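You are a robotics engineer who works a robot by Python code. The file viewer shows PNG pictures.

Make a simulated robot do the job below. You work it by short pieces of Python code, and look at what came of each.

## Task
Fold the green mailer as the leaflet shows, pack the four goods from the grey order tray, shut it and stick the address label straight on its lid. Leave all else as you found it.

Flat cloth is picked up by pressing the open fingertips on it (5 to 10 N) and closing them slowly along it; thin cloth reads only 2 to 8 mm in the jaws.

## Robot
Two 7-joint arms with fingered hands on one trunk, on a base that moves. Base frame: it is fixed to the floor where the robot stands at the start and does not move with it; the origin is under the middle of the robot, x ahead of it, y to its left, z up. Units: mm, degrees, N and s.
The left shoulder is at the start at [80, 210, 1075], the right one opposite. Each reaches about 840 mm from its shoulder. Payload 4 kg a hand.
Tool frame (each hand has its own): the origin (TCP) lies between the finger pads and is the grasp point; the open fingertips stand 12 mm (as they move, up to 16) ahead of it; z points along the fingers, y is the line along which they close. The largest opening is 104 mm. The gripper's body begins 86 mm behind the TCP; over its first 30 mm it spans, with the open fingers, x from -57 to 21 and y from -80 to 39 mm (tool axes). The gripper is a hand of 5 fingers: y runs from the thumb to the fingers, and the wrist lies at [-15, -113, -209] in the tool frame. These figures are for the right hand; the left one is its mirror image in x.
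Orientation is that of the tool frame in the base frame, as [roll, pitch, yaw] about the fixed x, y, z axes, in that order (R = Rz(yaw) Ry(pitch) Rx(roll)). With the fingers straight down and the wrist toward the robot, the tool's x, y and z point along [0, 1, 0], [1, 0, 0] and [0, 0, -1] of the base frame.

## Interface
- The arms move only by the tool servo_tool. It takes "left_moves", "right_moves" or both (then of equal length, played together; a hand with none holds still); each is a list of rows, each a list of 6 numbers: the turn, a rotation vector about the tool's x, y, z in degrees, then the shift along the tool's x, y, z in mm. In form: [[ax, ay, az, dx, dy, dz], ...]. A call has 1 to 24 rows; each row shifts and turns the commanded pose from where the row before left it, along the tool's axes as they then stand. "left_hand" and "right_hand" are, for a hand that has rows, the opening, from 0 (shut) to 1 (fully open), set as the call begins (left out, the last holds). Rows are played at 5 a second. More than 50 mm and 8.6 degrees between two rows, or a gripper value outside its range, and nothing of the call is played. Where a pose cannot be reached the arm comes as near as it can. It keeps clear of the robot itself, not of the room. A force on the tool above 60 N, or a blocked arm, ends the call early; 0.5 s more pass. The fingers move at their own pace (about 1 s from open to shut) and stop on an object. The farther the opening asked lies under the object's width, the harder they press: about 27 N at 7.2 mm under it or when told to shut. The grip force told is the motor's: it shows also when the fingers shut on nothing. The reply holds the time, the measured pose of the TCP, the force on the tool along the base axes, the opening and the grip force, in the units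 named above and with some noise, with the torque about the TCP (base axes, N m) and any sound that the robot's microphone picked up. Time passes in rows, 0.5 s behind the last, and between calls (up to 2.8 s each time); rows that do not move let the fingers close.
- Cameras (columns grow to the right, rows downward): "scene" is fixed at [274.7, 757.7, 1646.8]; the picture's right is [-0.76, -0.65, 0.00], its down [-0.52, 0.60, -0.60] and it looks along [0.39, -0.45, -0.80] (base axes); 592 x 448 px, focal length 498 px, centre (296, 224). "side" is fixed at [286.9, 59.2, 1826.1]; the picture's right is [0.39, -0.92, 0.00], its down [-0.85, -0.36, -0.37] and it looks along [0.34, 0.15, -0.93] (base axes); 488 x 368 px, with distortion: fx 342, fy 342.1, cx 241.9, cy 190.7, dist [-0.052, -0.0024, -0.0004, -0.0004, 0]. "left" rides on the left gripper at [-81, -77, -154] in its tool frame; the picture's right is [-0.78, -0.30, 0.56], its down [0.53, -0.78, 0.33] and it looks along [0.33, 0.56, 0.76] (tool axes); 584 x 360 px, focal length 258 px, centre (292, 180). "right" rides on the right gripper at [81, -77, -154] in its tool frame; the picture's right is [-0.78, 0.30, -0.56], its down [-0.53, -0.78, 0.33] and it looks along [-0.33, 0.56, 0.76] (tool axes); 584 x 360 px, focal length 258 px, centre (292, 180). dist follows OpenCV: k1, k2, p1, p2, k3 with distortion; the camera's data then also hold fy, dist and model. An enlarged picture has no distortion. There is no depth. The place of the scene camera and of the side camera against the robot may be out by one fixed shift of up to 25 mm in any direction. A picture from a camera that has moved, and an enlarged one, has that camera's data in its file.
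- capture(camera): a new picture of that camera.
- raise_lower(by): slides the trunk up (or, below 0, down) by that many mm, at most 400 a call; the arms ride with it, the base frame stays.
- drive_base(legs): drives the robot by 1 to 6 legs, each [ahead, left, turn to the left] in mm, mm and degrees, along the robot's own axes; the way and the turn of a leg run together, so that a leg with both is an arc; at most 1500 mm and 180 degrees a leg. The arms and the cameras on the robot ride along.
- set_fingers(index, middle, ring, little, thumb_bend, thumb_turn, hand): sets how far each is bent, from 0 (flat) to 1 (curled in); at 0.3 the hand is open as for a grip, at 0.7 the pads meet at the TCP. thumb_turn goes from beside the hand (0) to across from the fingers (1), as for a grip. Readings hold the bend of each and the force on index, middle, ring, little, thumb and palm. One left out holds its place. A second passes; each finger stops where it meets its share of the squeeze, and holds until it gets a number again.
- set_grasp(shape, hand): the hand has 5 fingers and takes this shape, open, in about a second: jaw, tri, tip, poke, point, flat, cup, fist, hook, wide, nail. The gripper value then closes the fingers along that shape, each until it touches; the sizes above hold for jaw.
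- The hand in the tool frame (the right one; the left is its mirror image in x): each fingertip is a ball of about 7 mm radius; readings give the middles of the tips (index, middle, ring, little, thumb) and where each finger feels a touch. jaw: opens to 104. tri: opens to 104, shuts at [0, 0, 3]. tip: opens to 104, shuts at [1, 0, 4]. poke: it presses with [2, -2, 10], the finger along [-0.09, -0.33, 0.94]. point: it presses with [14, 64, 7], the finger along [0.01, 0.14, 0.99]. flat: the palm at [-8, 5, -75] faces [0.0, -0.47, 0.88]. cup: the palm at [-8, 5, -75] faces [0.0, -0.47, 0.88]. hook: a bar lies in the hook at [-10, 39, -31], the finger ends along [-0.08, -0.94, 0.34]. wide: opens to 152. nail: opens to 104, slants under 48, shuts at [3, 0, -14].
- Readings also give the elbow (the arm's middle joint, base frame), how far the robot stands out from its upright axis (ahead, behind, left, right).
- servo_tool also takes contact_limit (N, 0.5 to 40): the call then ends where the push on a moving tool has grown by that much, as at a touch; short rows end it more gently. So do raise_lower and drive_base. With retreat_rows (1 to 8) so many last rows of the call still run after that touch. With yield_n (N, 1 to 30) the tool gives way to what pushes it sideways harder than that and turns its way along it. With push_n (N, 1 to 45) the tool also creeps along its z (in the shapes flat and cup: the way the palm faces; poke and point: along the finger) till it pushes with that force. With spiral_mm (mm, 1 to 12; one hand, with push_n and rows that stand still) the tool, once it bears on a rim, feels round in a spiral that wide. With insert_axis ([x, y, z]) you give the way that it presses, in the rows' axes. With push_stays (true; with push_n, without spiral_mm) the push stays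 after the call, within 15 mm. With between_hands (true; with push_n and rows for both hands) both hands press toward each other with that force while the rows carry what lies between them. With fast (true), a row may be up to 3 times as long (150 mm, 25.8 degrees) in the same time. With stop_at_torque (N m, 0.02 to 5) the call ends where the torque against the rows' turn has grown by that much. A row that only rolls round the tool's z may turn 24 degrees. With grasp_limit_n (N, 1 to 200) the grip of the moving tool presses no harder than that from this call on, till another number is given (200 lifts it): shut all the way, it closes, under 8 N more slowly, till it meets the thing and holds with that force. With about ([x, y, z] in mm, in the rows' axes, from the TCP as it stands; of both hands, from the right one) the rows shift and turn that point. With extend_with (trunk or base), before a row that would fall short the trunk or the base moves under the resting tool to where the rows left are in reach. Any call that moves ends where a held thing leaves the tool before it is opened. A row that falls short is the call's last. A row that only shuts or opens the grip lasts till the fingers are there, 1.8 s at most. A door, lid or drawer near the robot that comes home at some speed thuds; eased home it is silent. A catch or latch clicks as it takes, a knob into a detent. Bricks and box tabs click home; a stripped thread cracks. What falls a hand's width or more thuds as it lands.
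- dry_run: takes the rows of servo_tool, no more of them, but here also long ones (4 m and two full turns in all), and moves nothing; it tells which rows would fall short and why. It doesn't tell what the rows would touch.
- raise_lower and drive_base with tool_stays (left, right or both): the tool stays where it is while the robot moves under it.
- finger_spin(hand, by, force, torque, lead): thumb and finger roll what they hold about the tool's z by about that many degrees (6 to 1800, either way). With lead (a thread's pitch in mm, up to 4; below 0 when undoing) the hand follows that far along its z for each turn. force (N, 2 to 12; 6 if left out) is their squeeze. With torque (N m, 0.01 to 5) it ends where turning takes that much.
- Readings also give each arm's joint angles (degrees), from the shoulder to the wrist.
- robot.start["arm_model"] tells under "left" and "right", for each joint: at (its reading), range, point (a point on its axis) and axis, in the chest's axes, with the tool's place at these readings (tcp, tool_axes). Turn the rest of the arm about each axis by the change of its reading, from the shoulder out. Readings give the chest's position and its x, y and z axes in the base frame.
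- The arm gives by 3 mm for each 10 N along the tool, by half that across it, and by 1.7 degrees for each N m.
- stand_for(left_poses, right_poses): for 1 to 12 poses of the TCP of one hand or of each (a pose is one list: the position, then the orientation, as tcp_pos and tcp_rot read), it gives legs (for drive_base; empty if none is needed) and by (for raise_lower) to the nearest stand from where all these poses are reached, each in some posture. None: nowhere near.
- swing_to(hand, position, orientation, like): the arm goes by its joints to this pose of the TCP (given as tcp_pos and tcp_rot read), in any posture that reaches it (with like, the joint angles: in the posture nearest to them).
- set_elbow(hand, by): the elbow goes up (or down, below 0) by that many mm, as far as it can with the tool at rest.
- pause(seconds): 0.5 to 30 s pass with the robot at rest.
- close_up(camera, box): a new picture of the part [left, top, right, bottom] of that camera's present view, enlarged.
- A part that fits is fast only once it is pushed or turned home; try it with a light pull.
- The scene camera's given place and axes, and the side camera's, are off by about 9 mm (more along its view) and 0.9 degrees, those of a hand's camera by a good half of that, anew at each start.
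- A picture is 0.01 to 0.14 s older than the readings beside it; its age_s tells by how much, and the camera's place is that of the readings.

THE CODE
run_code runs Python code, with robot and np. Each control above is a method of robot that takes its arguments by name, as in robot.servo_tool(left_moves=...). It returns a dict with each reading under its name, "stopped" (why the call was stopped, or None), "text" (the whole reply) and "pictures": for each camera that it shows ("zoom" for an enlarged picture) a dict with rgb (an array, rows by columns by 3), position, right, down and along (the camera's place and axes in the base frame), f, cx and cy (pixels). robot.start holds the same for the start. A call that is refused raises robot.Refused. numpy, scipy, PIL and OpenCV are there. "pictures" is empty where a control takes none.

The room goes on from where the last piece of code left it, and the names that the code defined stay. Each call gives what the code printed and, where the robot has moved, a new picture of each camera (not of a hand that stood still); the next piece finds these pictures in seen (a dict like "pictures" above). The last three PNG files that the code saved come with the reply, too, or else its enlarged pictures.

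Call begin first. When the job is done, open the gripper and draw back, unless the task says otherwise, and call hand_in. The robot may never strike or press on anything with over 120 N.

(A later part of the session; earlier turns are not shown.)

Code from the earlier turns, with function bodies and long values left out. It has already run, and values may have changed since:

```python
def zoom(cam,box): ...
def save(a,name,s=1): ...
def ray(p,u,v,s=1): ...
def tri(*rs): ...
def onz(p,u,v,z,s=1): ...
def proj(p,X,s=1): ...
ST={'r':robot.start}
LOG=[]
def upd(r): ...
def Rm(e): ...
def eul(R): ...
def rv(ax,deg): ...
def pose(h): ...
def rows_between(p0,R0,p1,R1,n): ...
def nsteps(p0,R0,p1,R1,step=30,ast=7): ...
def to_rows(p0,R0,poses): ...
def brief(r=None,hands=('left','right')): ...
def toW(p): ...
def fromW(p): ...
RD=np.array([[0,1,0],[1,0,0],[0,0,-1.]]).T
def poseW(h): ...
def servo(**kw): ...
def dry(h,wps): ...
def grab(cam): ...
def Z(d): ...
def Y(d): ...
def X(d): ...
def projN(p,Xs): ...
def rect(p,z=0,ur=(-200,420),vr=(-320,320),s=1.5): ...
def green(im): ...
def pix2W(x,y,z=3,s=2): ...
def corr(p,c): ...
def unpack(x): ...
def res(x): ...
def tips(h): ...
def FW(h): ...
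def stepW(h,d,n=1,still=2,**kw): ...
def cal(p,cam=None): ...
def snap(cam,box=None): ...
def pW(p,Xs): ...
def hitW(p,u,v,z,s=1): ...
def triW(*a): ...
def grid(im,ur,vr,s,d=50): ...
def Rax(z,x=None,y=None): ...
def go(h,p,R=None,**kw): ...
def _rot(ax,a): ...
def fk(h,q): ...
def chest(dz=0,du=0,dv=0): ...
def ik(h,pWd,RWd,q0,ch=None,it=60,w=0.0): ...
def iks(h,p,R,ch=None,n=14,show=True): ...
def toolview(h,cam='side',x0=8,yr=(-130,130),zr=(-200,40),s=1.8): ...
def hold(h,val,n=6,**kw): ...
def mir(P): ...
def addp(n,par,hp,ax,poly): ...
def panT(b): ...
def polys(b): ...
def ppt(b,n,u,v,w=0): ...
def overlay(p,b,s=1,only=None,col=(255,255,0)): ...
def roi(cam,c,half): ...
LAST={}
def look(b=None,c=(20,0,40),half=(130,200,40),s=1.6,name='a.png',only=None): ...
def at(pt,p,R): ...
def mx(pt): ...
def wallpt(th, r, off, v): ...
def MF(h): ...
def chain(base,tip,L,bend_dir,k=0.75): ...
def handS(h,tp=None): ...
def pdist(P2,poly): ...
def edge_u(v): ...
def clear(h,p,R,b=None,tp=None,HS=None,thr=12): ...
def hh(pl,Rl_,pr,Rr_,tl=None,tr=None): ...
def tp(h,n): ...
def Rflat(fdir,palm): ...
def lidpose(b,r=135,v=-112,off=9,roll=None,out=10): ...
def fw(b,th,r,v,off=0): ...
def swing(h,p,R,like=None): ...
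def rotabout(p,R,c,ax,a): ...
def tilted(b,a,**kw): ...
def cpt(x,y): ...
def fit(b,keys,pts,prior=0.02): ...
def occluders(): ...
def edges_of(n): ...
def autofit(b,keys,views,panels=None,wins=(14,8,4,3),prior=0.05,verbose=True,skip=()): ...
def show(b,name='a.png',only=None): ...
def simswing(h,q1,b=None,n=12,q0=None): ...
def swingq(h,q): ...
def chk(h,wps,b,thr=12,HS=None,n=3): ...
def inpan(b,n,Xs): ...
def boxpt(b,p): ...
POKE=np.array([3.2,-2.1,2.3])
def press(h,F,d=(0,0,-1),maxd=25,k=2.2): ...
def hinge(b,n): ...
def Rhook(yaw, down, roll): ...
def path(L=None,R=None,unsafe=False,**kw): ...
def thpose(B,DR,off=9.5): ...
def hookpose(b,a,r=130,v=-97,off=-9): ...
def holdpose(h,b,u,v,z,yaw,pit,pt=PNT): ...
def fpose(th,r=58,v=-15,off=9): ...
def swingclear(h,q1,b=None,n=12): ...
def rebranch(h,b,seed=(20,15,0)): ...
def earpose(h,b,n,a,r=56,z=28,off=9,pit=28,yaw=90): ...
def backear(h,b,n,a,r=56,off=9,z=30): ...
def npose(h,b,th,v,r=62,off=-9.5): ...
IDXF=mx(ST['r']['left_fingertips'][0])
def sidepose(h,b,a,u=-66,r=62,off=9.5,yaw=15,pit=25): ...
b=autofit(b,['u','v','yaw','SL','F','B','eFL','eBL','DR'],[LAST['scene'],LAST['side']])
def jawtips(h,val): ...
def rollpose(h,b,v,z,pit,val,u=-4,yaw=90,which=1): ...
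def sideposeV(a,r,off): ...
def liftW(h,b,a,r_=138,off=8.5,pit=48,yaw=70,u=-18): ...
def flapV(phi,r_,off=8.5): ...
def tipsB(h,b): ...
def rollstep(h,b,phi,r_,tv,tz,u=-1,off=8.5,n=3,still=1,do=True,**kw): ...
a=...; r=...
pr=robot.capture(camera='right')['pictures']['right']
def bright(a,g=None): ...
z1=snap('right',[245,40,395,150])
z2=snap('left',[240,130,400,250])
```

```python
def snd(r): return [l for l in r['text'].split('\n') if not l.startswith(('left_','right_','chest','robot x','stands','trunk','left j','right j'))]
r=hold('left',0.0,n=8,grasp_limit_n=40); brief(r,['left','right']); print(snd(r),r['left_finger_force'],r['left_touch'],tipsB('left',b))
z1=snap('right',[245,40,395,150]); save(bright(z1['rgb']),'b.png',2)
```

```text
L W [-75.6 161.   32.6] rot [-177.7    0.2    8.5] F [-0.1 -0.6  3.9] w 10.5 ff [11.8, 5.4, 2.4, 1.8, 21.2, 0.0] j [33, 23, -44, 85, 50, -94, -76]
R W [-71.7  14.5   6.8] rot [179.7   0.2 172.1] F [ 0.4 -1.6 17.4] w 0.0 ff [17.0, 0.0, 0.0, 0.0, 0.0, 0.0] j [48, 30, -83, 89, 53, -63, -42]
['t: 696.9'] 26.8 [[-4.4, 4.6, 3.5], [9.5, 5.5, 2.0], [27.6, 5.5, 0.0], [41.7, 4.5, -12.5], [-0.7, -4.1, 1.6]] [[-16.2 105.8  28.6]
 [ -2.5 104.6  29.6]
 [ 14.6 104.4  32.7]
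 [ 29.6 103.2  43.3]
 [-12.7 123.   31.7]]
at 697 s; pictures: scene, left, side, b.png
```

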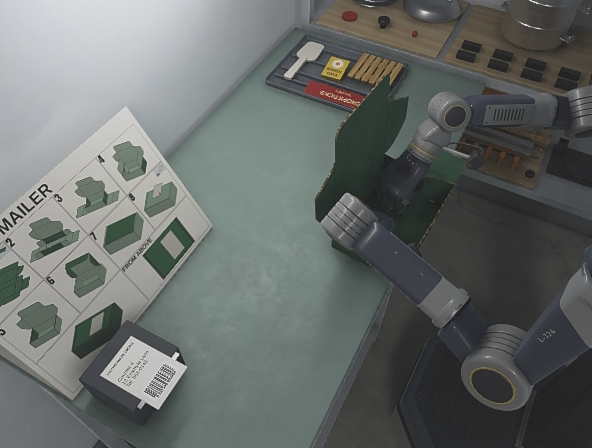

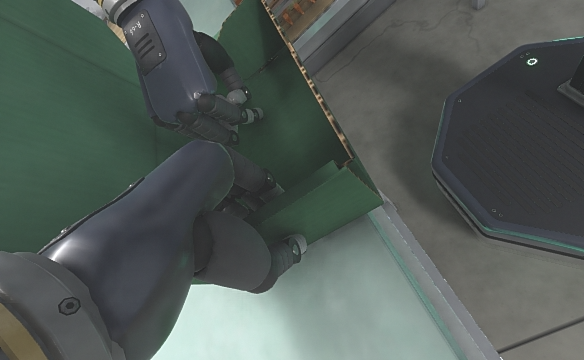

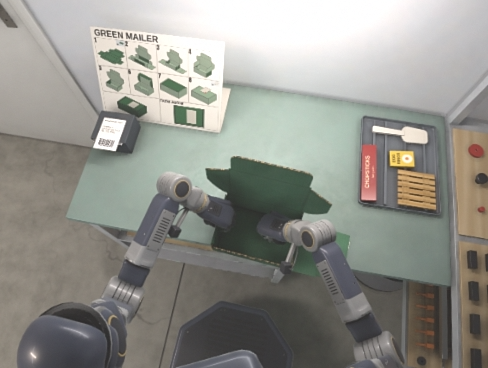

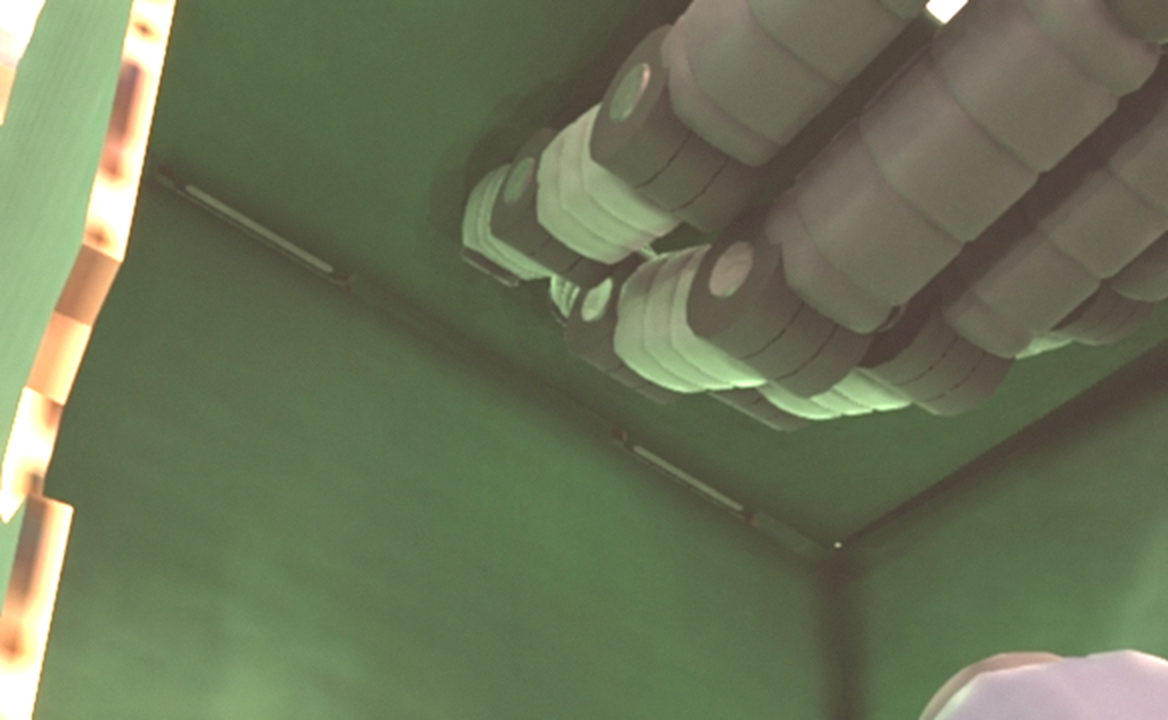

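```python
print([ (i,[l for l in t.split('\n') if 'click' in l.lower() or 'sound' in l.lower() or 'thud' in l.lower()]) for i,t in enumerate(LOG) if 'click' in t.lower() or 'sound' in t.lower() or 'thud' in t.lower()])
print(LOG[-1])
z2=snap('left',[240,130,400,250]); save(bright(z2['rgb']),'c.png',2)
look(b); b=autofit(b,['u','v','yaw','F','B','lid','DR'],[LAST['scene'],LAST['side']],panels=['F','B','lid','T','DL','DR','SR','IR']);show(b)
```

```text
[]
t: 696.9
left_tcp_pos: [505.4, 236.6, 813.9]
left_tcp_rot: [-177.7, 0.2, 8.5]
left_wrist_force: [0.0, -0.6, 3.9]
left_mean force: [-0.69, -0.53, 4.78]
left_torque: [-0.03, 0.05, -0.14]
left_gripper_width: 10.5
left_finger_force: 26.8
left_shape: jaw
left_bend: [0.7, 0.69, 0.69, 0.7, 0.66, 1.0]
left_finger forces: [11.8, 5.4, 2.4, 1.8, 21.2, 0.0]
left_fingertips: [[-4.1, 8.2, 3.7], [9.6, 9.4, 2.6], [26.7, 9.5, -0.6], [41.7, 10.3, -11.3], [-0.6, -9.1, 1.3]]
left_touch: [[-4.4, 4.6, 3.5], [9.5, 5.5, 2.0], [27.6, 5.5, 0.0], [41.7, 4.5, -12.5], [-0.7, -4.1, 1.6]]
left_joint angles: [32.7, 22.9, -43.8, 85.0, 50.3, -94.3, -75.5]
left_elbow: [212.3, 354.6, 946.9]
right_tcp_pos: [536.7, 93.5, 788.1]
right_tcp_rot: [179.7, 0.2, 172.1]
right_wrist_force: [0.7, -1.5, 17.4]
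right_mean force: [1.38, -0.37, 17.22]
right_torque: [-0.13, 0.15, 0.0]
right_gripper_width: 0.0
right_finger_force: 0.0
right_shape: poke
right_bend: [0.76, 0.93, 0.95, 0.96, 1.0, 1.0]
right_finger forces: [17.0, 0.0, 0.0, 0.0, 0.0, 0.0]
right_fingertips: [[3.0, -10.0, -2.3], [-8.9, -5.3, -47.3], [-25.1, -7.4, -54.7], [-36.9, -9.2, -61.4], [6.6, -3.6, -41.4]]
right_touch: [[6.6, -10.4, 5.3], -, -, -, -]
right_joint angles: [48.3, 29.7, -82.9, 88.6, 53.2, -62.7, -41.8]
right_elbow: [333.0, -243.9, 967.6]
left joints allow a turn about the tool's z of: [140.0, -160.0]
trunk travel left (down, up): [-605.0, 235.0]
robot x, y, heading: [110.2, 53.3, 10.8]
stands out: [492.0, 270.0, 338.0, 407.0]
chest position: [111.9, 52.6, 1229.4]
chest axes: [[0.9818, 0.1898, -0.0005], [-0.1898, 0.9818, 0.0001], [0.0005, 0.0, 1.0]]
{'u': -62.9, 'v': 46.4, 'yaw': -3.6, 'F': 80.4, 'B': 91.5, 'lid': -6.5, 'DR': 11.9} n 205 med 0.8
at 697 s; pictures: c.png, a.png
```

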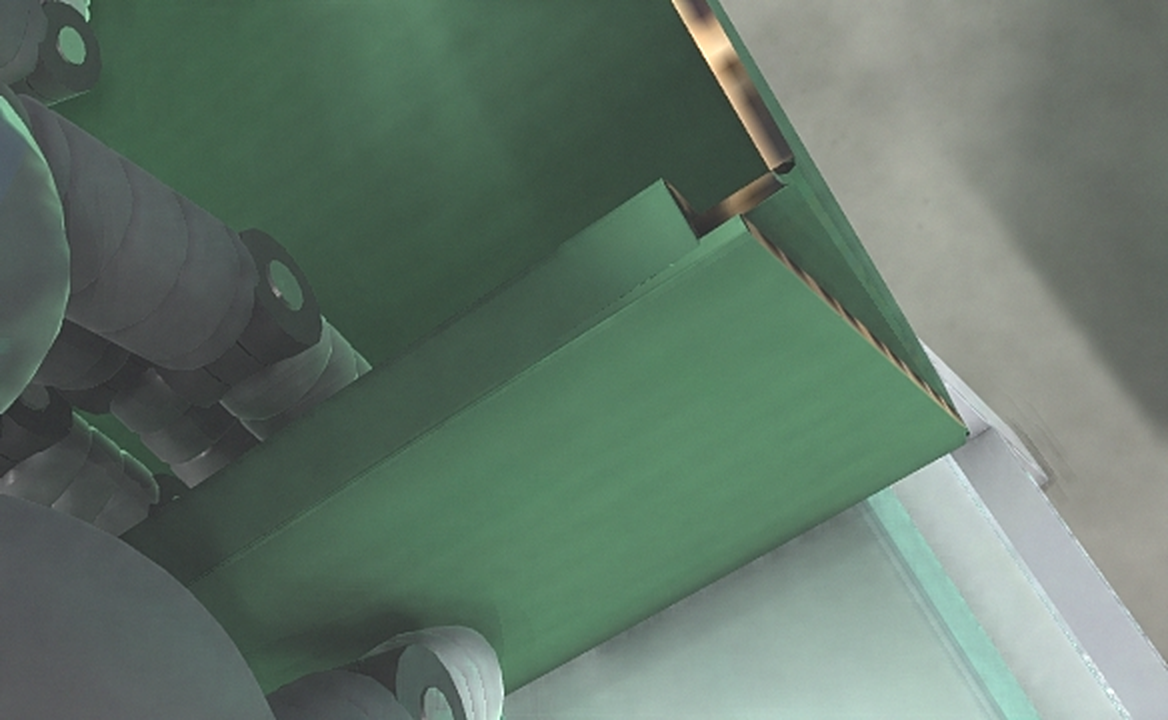

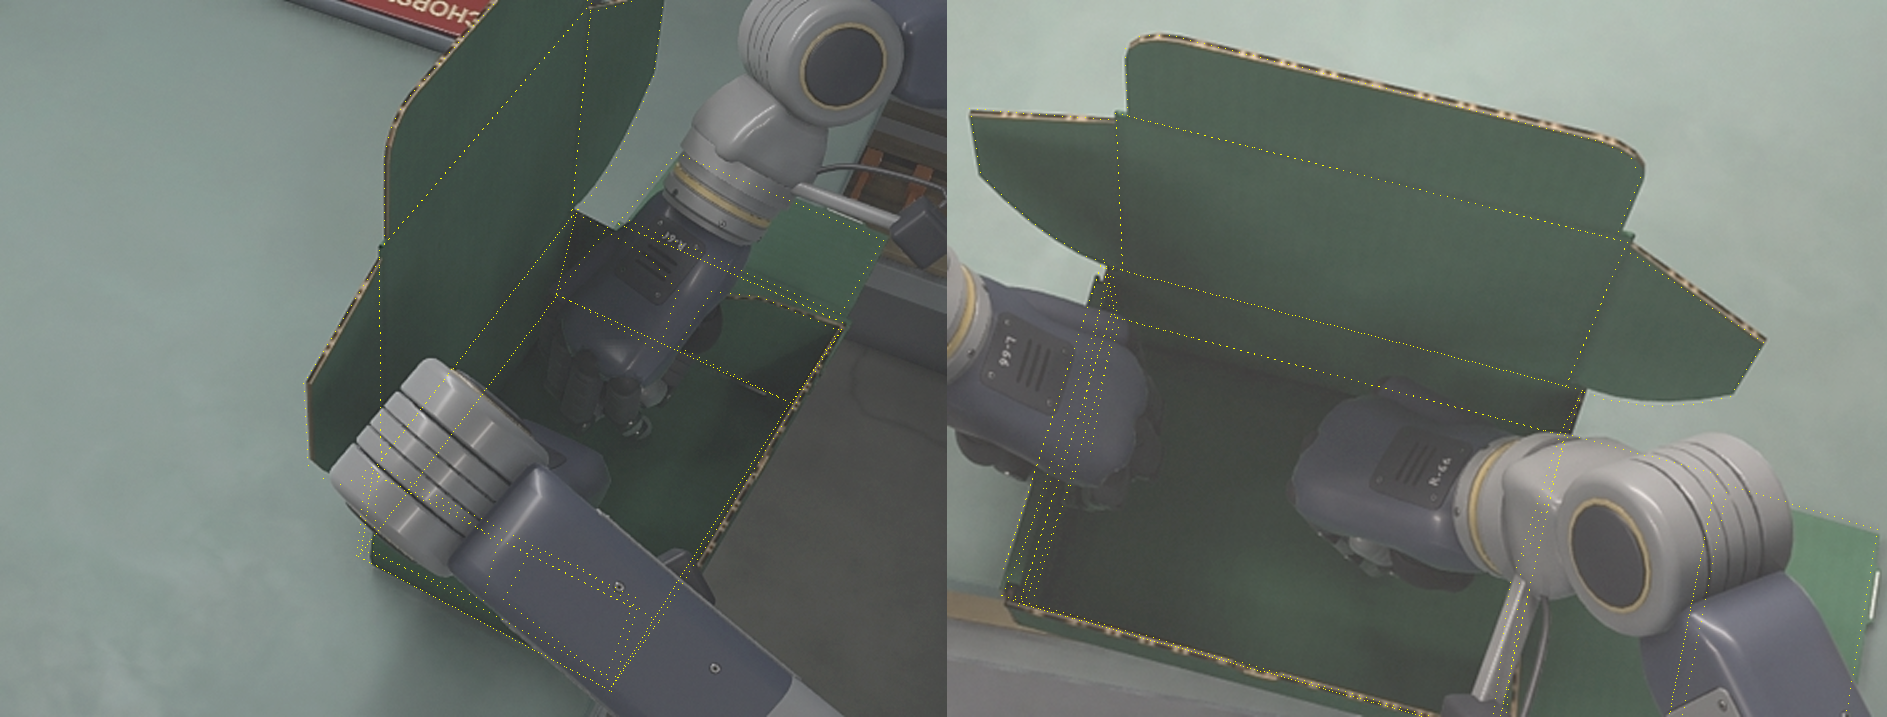

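```python
b.update(u=-68.3,v=45.5,yaw=-2.6,F=85,B=86,lid=0,DR=13)
r=hold('left',0.25,n=6); brief(r,['left','right']); print(snd(r),tipsB('left',b))
z1=snap('right',[245,40,395,150]); save(bright(z1['rgb']),'b.png',2)
z2=snap('left',[240,130,400,250]); save(bright(z2['rgb']),'c.png',2)
```

```text
L W [-75.1 161.1  32.7] rot [-177.7    0.5    8.2] F [-0.9  0.1 -0.4] w 25.9 ff [0.0, 0.0, 0.0, 0.0, 0.1, 0.0] j [32, 23, -44, 85, 50, -94, -76]
R W [-71.6  14.8   6.9] rot [179.7   0.2 172.1] F [ 0.4 -1.5 17.2] w 0.0 ff [17.6, 0.0, 0.0, 0.0, 0.0, 0.1] j [48, 30, -83, 89, 53, -63, -42]
['t: 699.9'] [[-19.   95.6  28. ]
 [ -0.9  95.4  28.4]
 [ 14.9  95.6  31.8]
 [ 29.4  93.1  43.3]
 [-12.5 136.3  29.7]]
at 700 s; pictures: scene, left, side, b.png, c.png
```

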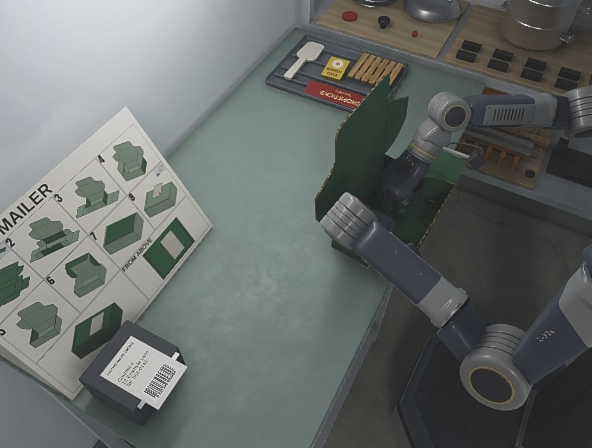

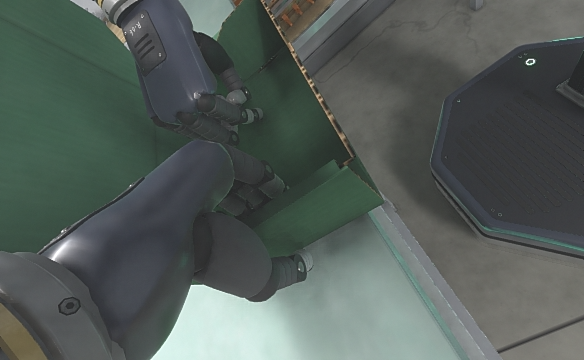

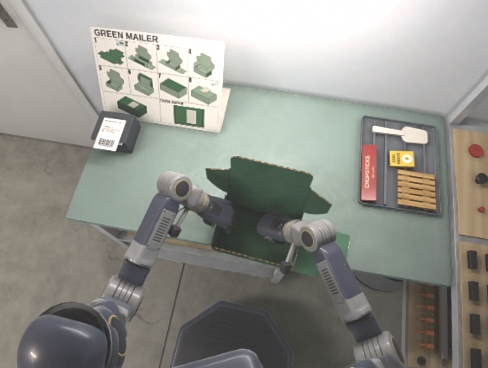

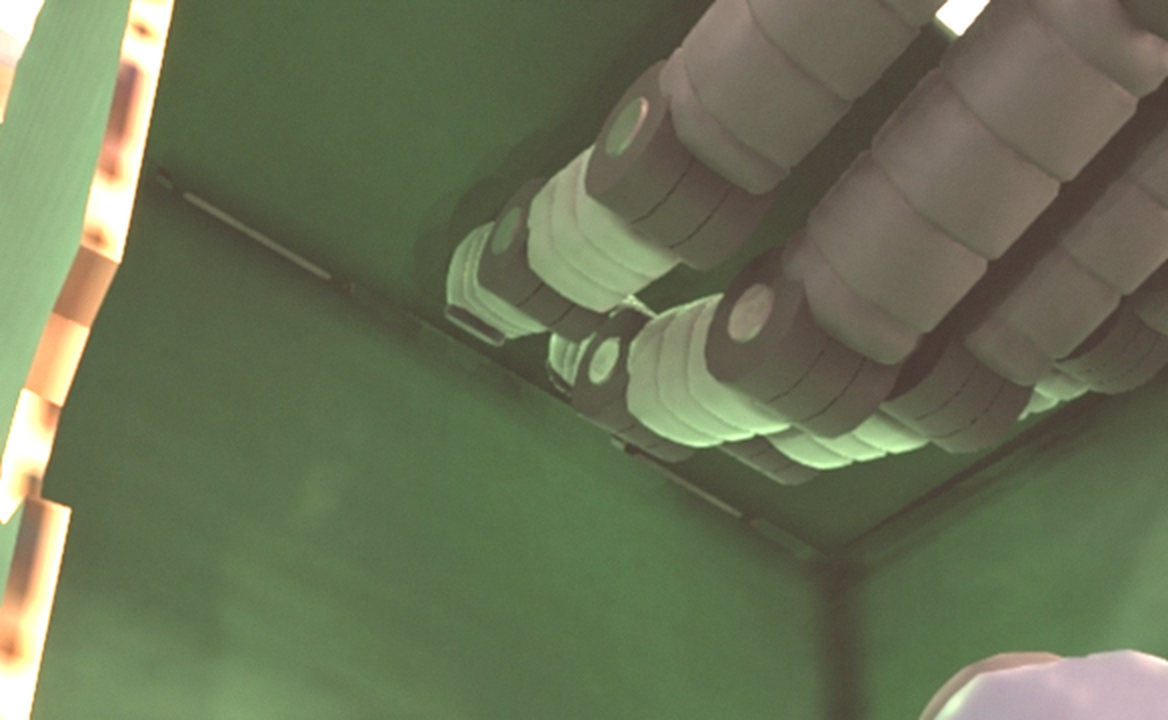

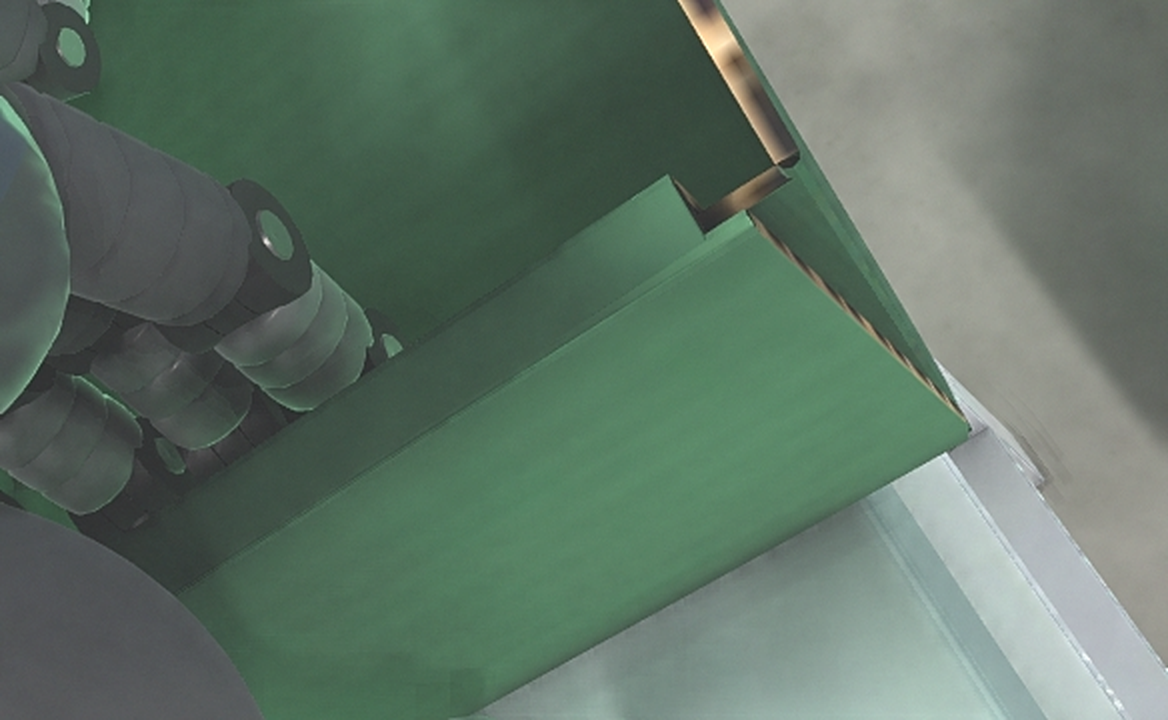

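```python
p,R=poseW('left')
r=path(L=[(p+[0,0,10],R)],lh=0.45); r=path(L=[(p+[0,0,70],R),(p+[-10,20,130],R)]); brief(r,['left'])
r=upd(robot.set_grasp(shape='poke',hand='left')); r=upd(robot.pause(seconds=0.5)); print(r['left_fingertips'],r['left_bend'])
p,R=poseW('right'); print(clear('right',p+[0,0,20],R,b))
r=path(R=[(p+[0,0,20],R)],step=6); r=path(R=[(p+[0,0,120],R),(p+[-60,-130,150],R)]); brief(r,['right'])
look(b); b=autofit(b,['u','v','yaw','F','B','lid','DR','eFR','eBR','SL'],[LAST['scene'],LAST['side']]);show(b)
```

```text
L W [-83.3 182.  162. ] rot [-177.8    0.4    8.3] F [-0.2  0.9  0.2] w 45.1 ff [0.0, 0.0, 0.0, 0.0, 0.0, 0.0] j [35, 37, -43, 98, 64, -109, -58]
[[-1.5, 0.1, 3.0], [8.4, -3.2, -47.5], [25.3, -7.4, -55.3], [37.9, -8.8, -61.3], [-6.3, -3.1, -40.9]] [0.71, 0.93, 0.95, 0.96, 1.0, 1.0]
{}
R W [-131.1 -116.   156.5] rot [179.4  -0.1 172.2] F [-0.4  0.7 -0.7] w 0.0 ff [0.1, 0.0, 0.0, 0.0, 0.0, 0.0] j [75, 38, -76, 116, 71, -92, -42]
{'u': -70.7, 'v': 44.7, 'yaw': -2.6, 'F': 86.6, 'B': 83.7, 'lid': 2.2, 'DR': 16.2, 'eFR': 95.2, 'eBR': 95.0, 'SL': 88.7} n 367 med 0.67
at 708 s; pictures: scene, right, left, side, a.png
```

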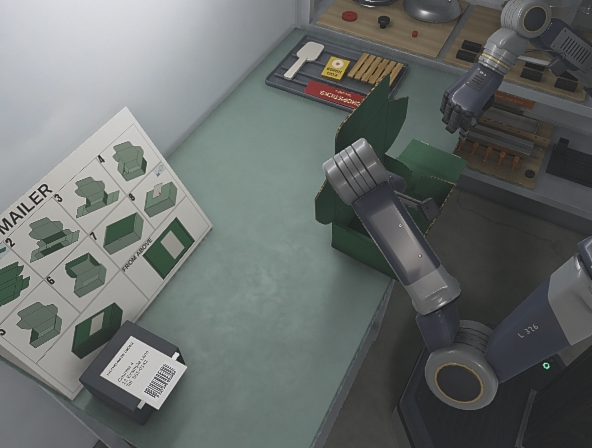

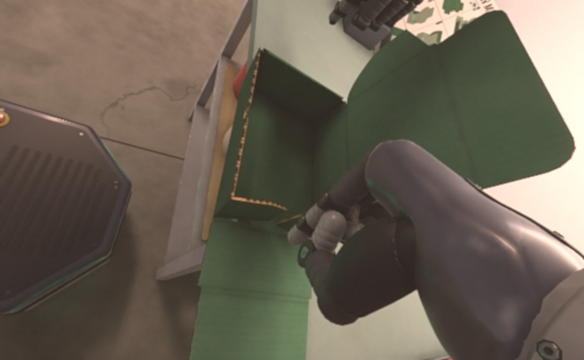

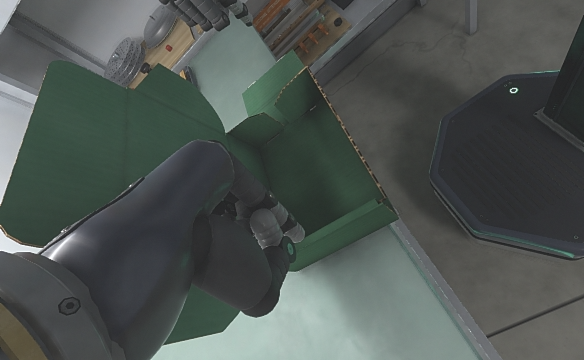

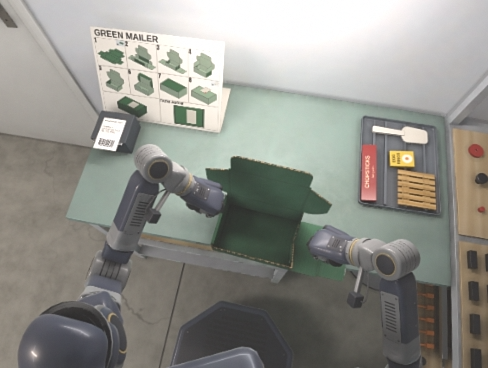

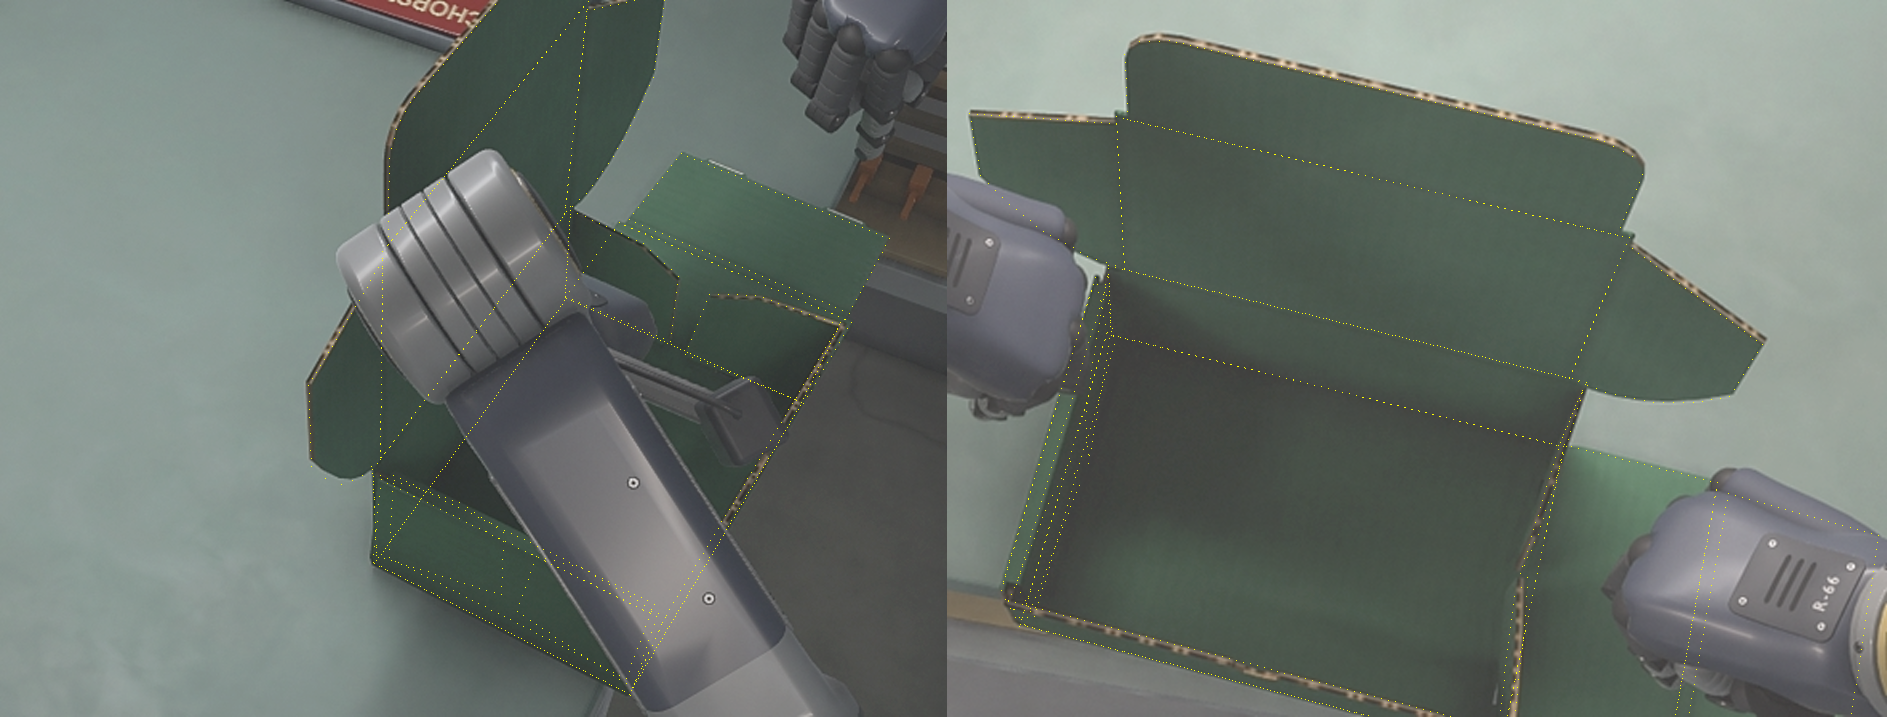

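```python
hp=[holdpose('left',b,-5,38,z,-72,0,POKE) for z in (150,60,16)]
if chk('left',hp,b):
    r=path(L=hp); r=path(L=[holdpose('left',b,-5,38,6,-72,0,POKE)],step=5); brief(r,['left']); press('left',17)
def drpose(b,a,off,uu=245,r_=52,pit=50,yaw=0):
    return at(POKE,ppt(dict(b,DR=a),'DR',uu,-107-r_,off),Z(b['yaw']+yaw)@Y(-pit)@RD)
w=[drpose(b,16,50),drpose(b,16,10),drpose(b,-5,1.4),drpose(b,-28,1.4)]
print(chk('right',w[:2],b),dry('right',w), [hh(*poseW('left'),*x) for x in w])
```

```text
left every row is in reach | {'base': (5.2, 'idx3', [-70.0, 82.0, 18.0]), 'table': (8.0, 'idx3', [-70.0, 82.0, 18.0])}
L W [-69.4  81.4  11.4] rot [179.4  -0.1  26.1] F [-0.3 -1.4  9.5] w 0.0 ff [9.0, 0.1, 0.0, 0.0, 0.0, 0.1] j [30, 18, -53, 87, 44, -74, -53]
press left moved 5.0 F [-0.3 -2.1 18.6] ff [18.4, 0.0, 0.0, 0.0, 0.1, 0.1]
right every row is in reach | {'DR': (-0.1, 'idx3', [-11.0, -116.0, 175.0])}
True every row is in reach
right fingertips at the last pose, as now bent (base frame): [[670.0, -12.0, 949.0], [631.0, -29.0, 979.0], [625.0, -46.0, 981.0], [621.0, -58.0, 984.0], [634.0, -13.0, 976.0]] [(np.float64(118.4), 'cam', 'cam'), (np.float64(122.7), 'cam', 'cam'), (np.float64(126.7), 'palm', 'cam'), (np.float64(114.4), 'palm', 'cam')]
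at 713 s; pictures: scene, left, side
```

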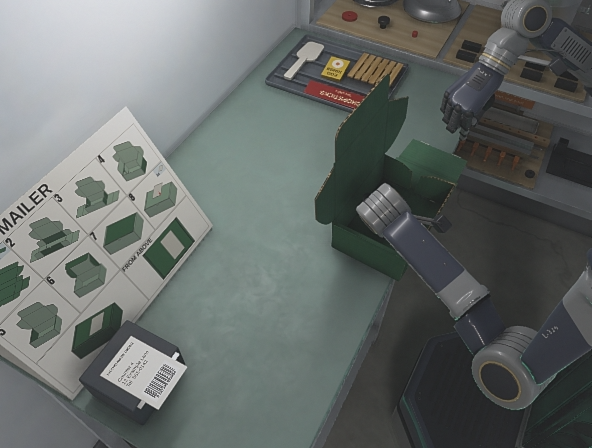

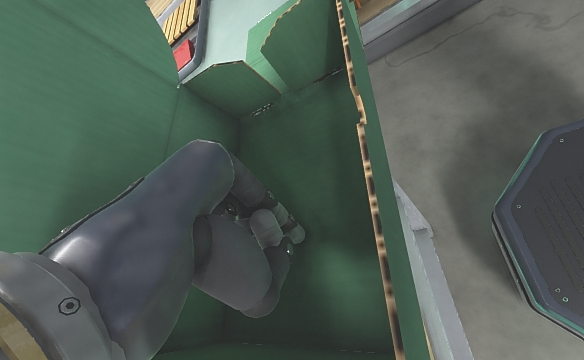

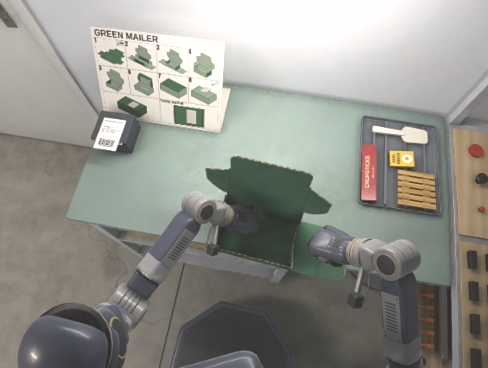

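```python
r=path(R=w[:2]); r=path(R=w[2:],step=6); brief(r,['right'])
look(b); b2=autofit(dict(b,DR=-5,lid=-3),['B','lid','DR'],[LAST['scene'],LAST['side']]); show(b2); import shutil; shutil.copy('a.png','b.png')
r=path(R=[w[0],(w[0][0]+[-60,-60,0],w[0][1])]); brief(r,['right','left'])
look(b); b=autofit(dict(b,DR=5),['u','v','yaw','F','B','lid','DR','eFR','eBR'],[LAST['scene'],LAST['side']]);show(b)
```

```text
R W [  35.2 -116.6  170.4] rot [130.1   0.1  98.1] F [-2.2 -1.2 -1. ] w 0.0 ff [1.6, 0.0, 0.1, 0.0, 0.1, 0.1] j [79, 37, -121, 108, -57, -49, 91]
{'B': 82.9, 'lid': 0.6, 'DR': -32.4} n 284 med 1.63
extra {'right hand out of reach, approached as far as the arm can': 'row 5 (row 5: joint 3 at its end (1 is at the shoulder); short by 29.0 mm and 0.0 degrees)'}
R W [ -64.  -123.2  180. ] rot [129.8  -0.1  98.3] F [ 0.   0.2 -0.4] w 0.0 ff [0.0, 0.1, 0.0, 0.0, 0.1, 0.1] j [74, 58, -147, 122, -61, -80, 108]
L W [-69.5  82.3  10. ] rot [179.5  -0.2  26.3] F [ 2.  -2.5 13.7] w 0.0 ff [13.8, 0.0, 0.0, 0.1, 0.0, 0.0] j [30, 18, -53, 87, 44, -74, -54]
{'u': -70.5, 'v': 49.8, 'yaw': -1.9, 'F': 86.2, 'B': 84.4, 'lid': -2.0, 'DR': -1.1, 'eFR': 95.2, 'eBR': 94.0} n 416 med 0.8
at 721 s; pictures: scene, right, side, b.png, a.png
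```

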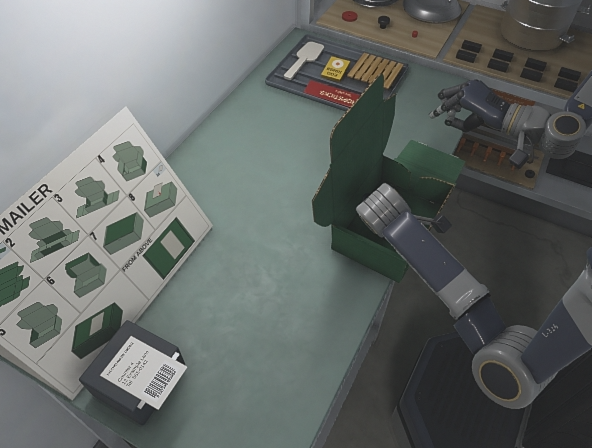

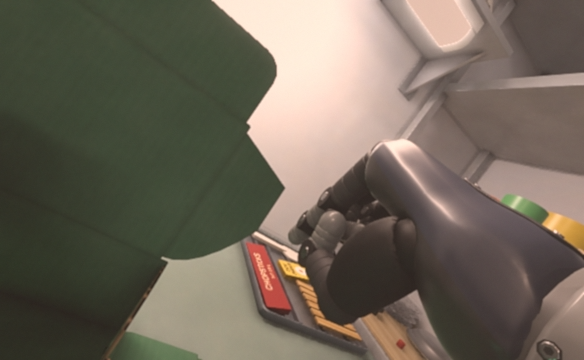

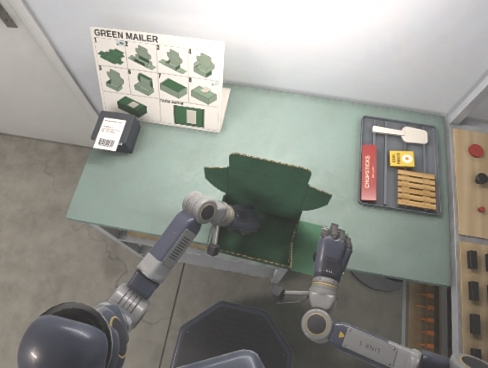

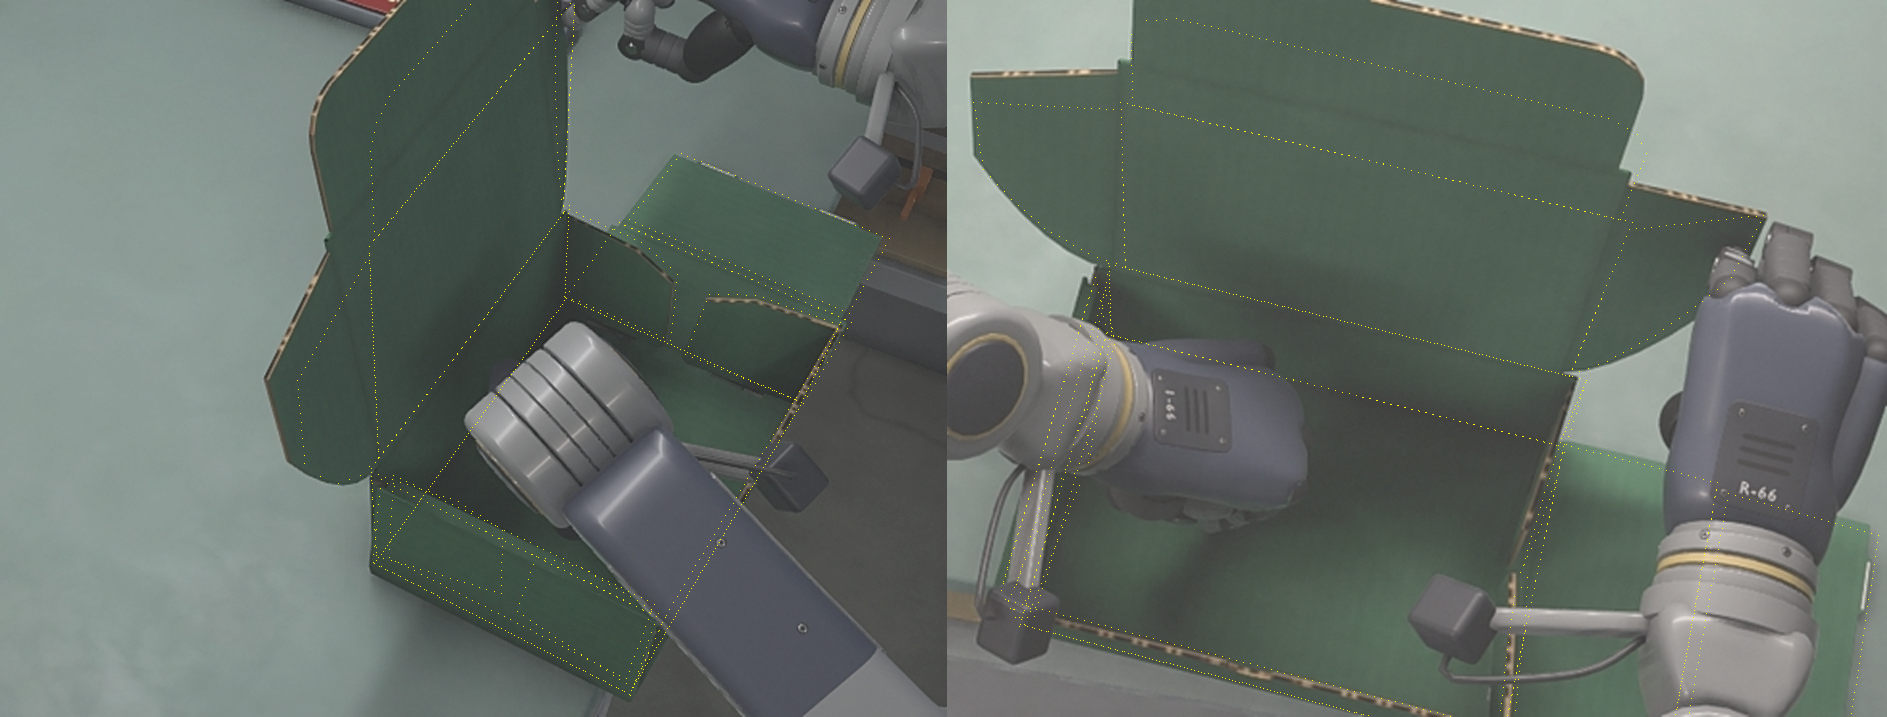

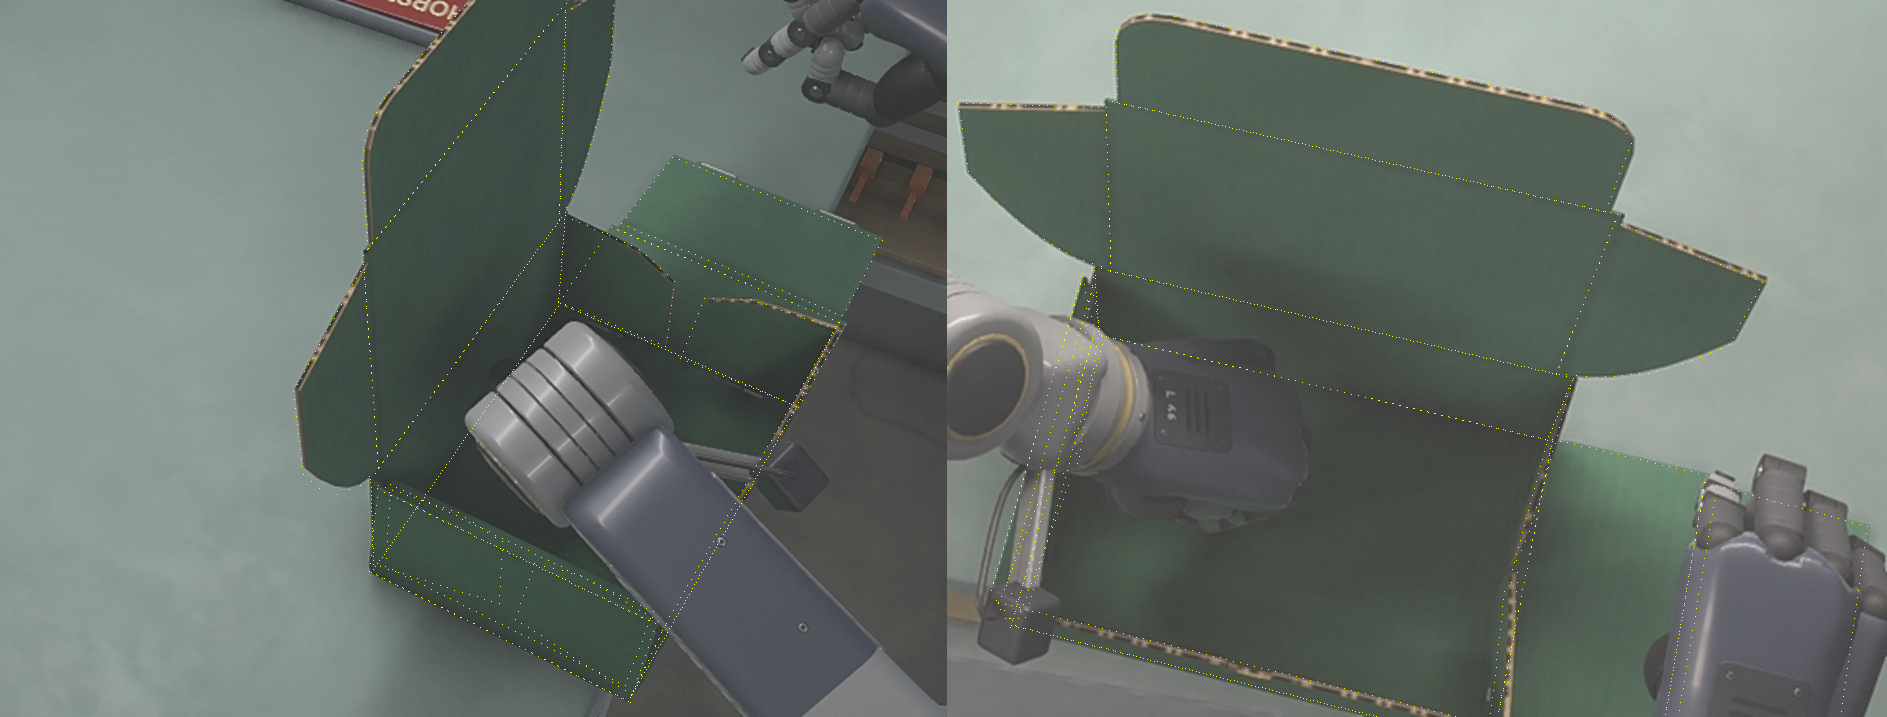

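```python
print(IDXF, edge_u(-130), boxpt(b,(-78,-180,0)))
for a,u,off in ((0,-112,17),(0,-68,17),(45,-60,10),(89,-52,10)):
    p,R=sidepose('right',b,a,u,62,off); print(a,p.round()); iks('right',p,R)
p,R=sidepose('right',b,0,-112,62,17); pk=(p+[0,-20,230],R); iks('right',*pk)
```

```text
[ 11.   94.3 -21. ] -117.25 [-154.4 -127.5    0. ]
0 [-260. -154.  -74.]
   [  48  -42   11   93   84  -62 -121] margin 24 elbow [-560.    6.  238.] 
   [ 25 -46  12  93 -79  46  58] margin 20 elbow [-624.  -58.  251.] 
   [-17 -52   9  93 -14  22  19] margin 14 elbow [-658. -227.  277.] 
   [-42 -54   5  93  49  28 -29] margin 12 elbow [-610. -329.  289.] 
0 [-217. -155.  -74.]
   [  37  -39    7   93   87  -49 -114] margin 27 elbow [-581.  -34.  226.] 
   [  2 -43  12  93 -65  27  58] margin 23 elbow [-637. -148.  240.] 
   [-41 -49  11  93  44  19 -25] margin 17 elbow [-604. -310.  265.] 
   [-66 -53   8  93 -99 -37 135] margin 13 elbow [-522. -386.  281.] 
45 [-208. -145.  -21.]
   [ 32 -44   5 106 -98  44  77] margin 22 elbow [-610.  -39.  247.] 
   [-14 -49  11 106 -57  11  61] margin 17 elbow [-654. -213.  267.] 
   [-27 -51  12 106  13   7  -2] margin 15 elbow [-641. -266.  275.] 
   [-35 -53  12 106  53  10 -38] margin 13 elbow [-628. -297.  281.] 
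89 [-199. -105.    4.]
   [  2 -49   1 112 -97  14  91] margin 17 elbow [-658. -151.  264.] 
   [-15 -49   4 112  63  -1 -61] margin 17 elbow [-651. -220.  266.] 
   [-18 -49   4 112 -48  -1  52] margin 17 elbow [-649. -230.  267.] 
   [-30 -50   5 112 -83 -10  93] margin 16 elbow [-630. -278.  270.] 
   [ 49 -53  25 140 -99  79  95] margin 7 elbow [-579.   36.  281.] 
   [ 52 -52  24 140  80 -81 -85] margin 7 elbow [-568.   41.  277.] 
at 721 s; pictures: none, as the robot has not moved
```

```python
r=upd(robot.set_elbow(hand='right',by=-200)); brief(r,['right','left']); print(toW(r['right_elbow']))
p,R=sidepose('right',b,0,-135,62,0); pk=(p+[0,-10,30],R); sol=iks('right',*pk)
q,e,m,el=ik('right',*pk,[0,-40,5,100,-60,-30,60]); print(q.round(),e,m,el.round())
simswing('right',q,b)
```

```text
R W [ -63.4 -123.6  179.1] rot [130.    0.   98.1] F [ 0.6 -0.3 -1. ] w 0.0 ff [0.1, 0.1, 0.1, 0.0, 0.1, 0.0] j [77, 56, -147, 123, -62, -77, 106]
L W [-69.1  81.6   9.7] rot [179.5  -0.1  26.2] F [ 2.3 -3.7 13.5] w 0.0 ff [13.8, 0.0, 0.1, 0.0, 0.0, 0.1] j [30, 18, -53, 87, 44, -74, -54]
[-366.4 -411.6  294.2]
   [ 32 -51  17 103 -85  56  64] margin 15 elbow [-624.  -22.  274.] 
   [  6 -58  15 103 -61  34  55] margin 8 elbow [-681. -126.  302.] 
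   [-11 -61  11 103 -29  23  32] margin 5 elbow [-686. -208.  319.] 
   [-31 -64   6 103  28  23 -14] margin 2 elbow [-657. -300.  332.] 
[ 11. -57.  16. 103. -67.  38.  58.] 2.4636574370493298e-05 9.339595236851594 [-674. -105.  297.]
0.0 [ -66. -123.  178.] el [-368. -411.  293.] wr [-300. -127.  225.] {}
0.09 [-27. -55. 229.] el [-357. -374.  247.] wr [-263.  -89.  248.] {}
0.18 [ -1. -13. 281.] el [-355. -330.  208.] wr [-234.  -63.  274.] {'T': (27.8, 'idx3')}
0.27 [ 19.   4. 321.] el [-365. -281.  177.] wr [-212.  -50.  294.] {'T': (24.7, 'idx3')}
0.36 [ 34.   3. 338.] el [-386. -231.  157.] wr [-196.  -49.  302.] {'T': (35.9, 'idx3')}
0.45 [ 43. -11. 327.] el [-418. -185.  147.] wr [-188.  -58.  293.] {'T': (25.1, 'idx3')}
0.55 [ 42. -29. 288.] el [-458. -145.  149.] wr [-192.  -71.  266.] {'T': (-7.4, 'idx3')}
0.64 [ 23. -47. 225.] el [-504. -115.  161.] wr [-212.  -87.  226.] {'lid': (-4.8, 'idx3'), 'T': (-4.8, 'idx3'), 'DR': (8.8, 'idx3')}
0.73 [-18. -65. 149.] el [-552.  -96.  184.] wr [-251. -107.  180.] {'lid': (26.4, 'idx3'), 'DR': (26.2, 'idx3')}
0.82 [-86. -87.  73.] el [-598.  -88.  215.] wr [-311. -133.  139.] {'F': (13.2, 'th1'), 'eFR': (13.3, 'th2'), 'eBR': (23.6, 'idx3')}
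0.91 [-177. -118.   10.] el [-640.  -91.  254.] wr [-385. -171.  114.] {'SR': (14.5, 'idx3'), 'PR': (28.4, 'idx3'), 'IR': (32.7, 'idx3')}
1.0 [-283. -163.  -27.] el [-674. -105.  297.] wr [-466. -221.  114.] {}
at 722 s; pictures: scene, side
```

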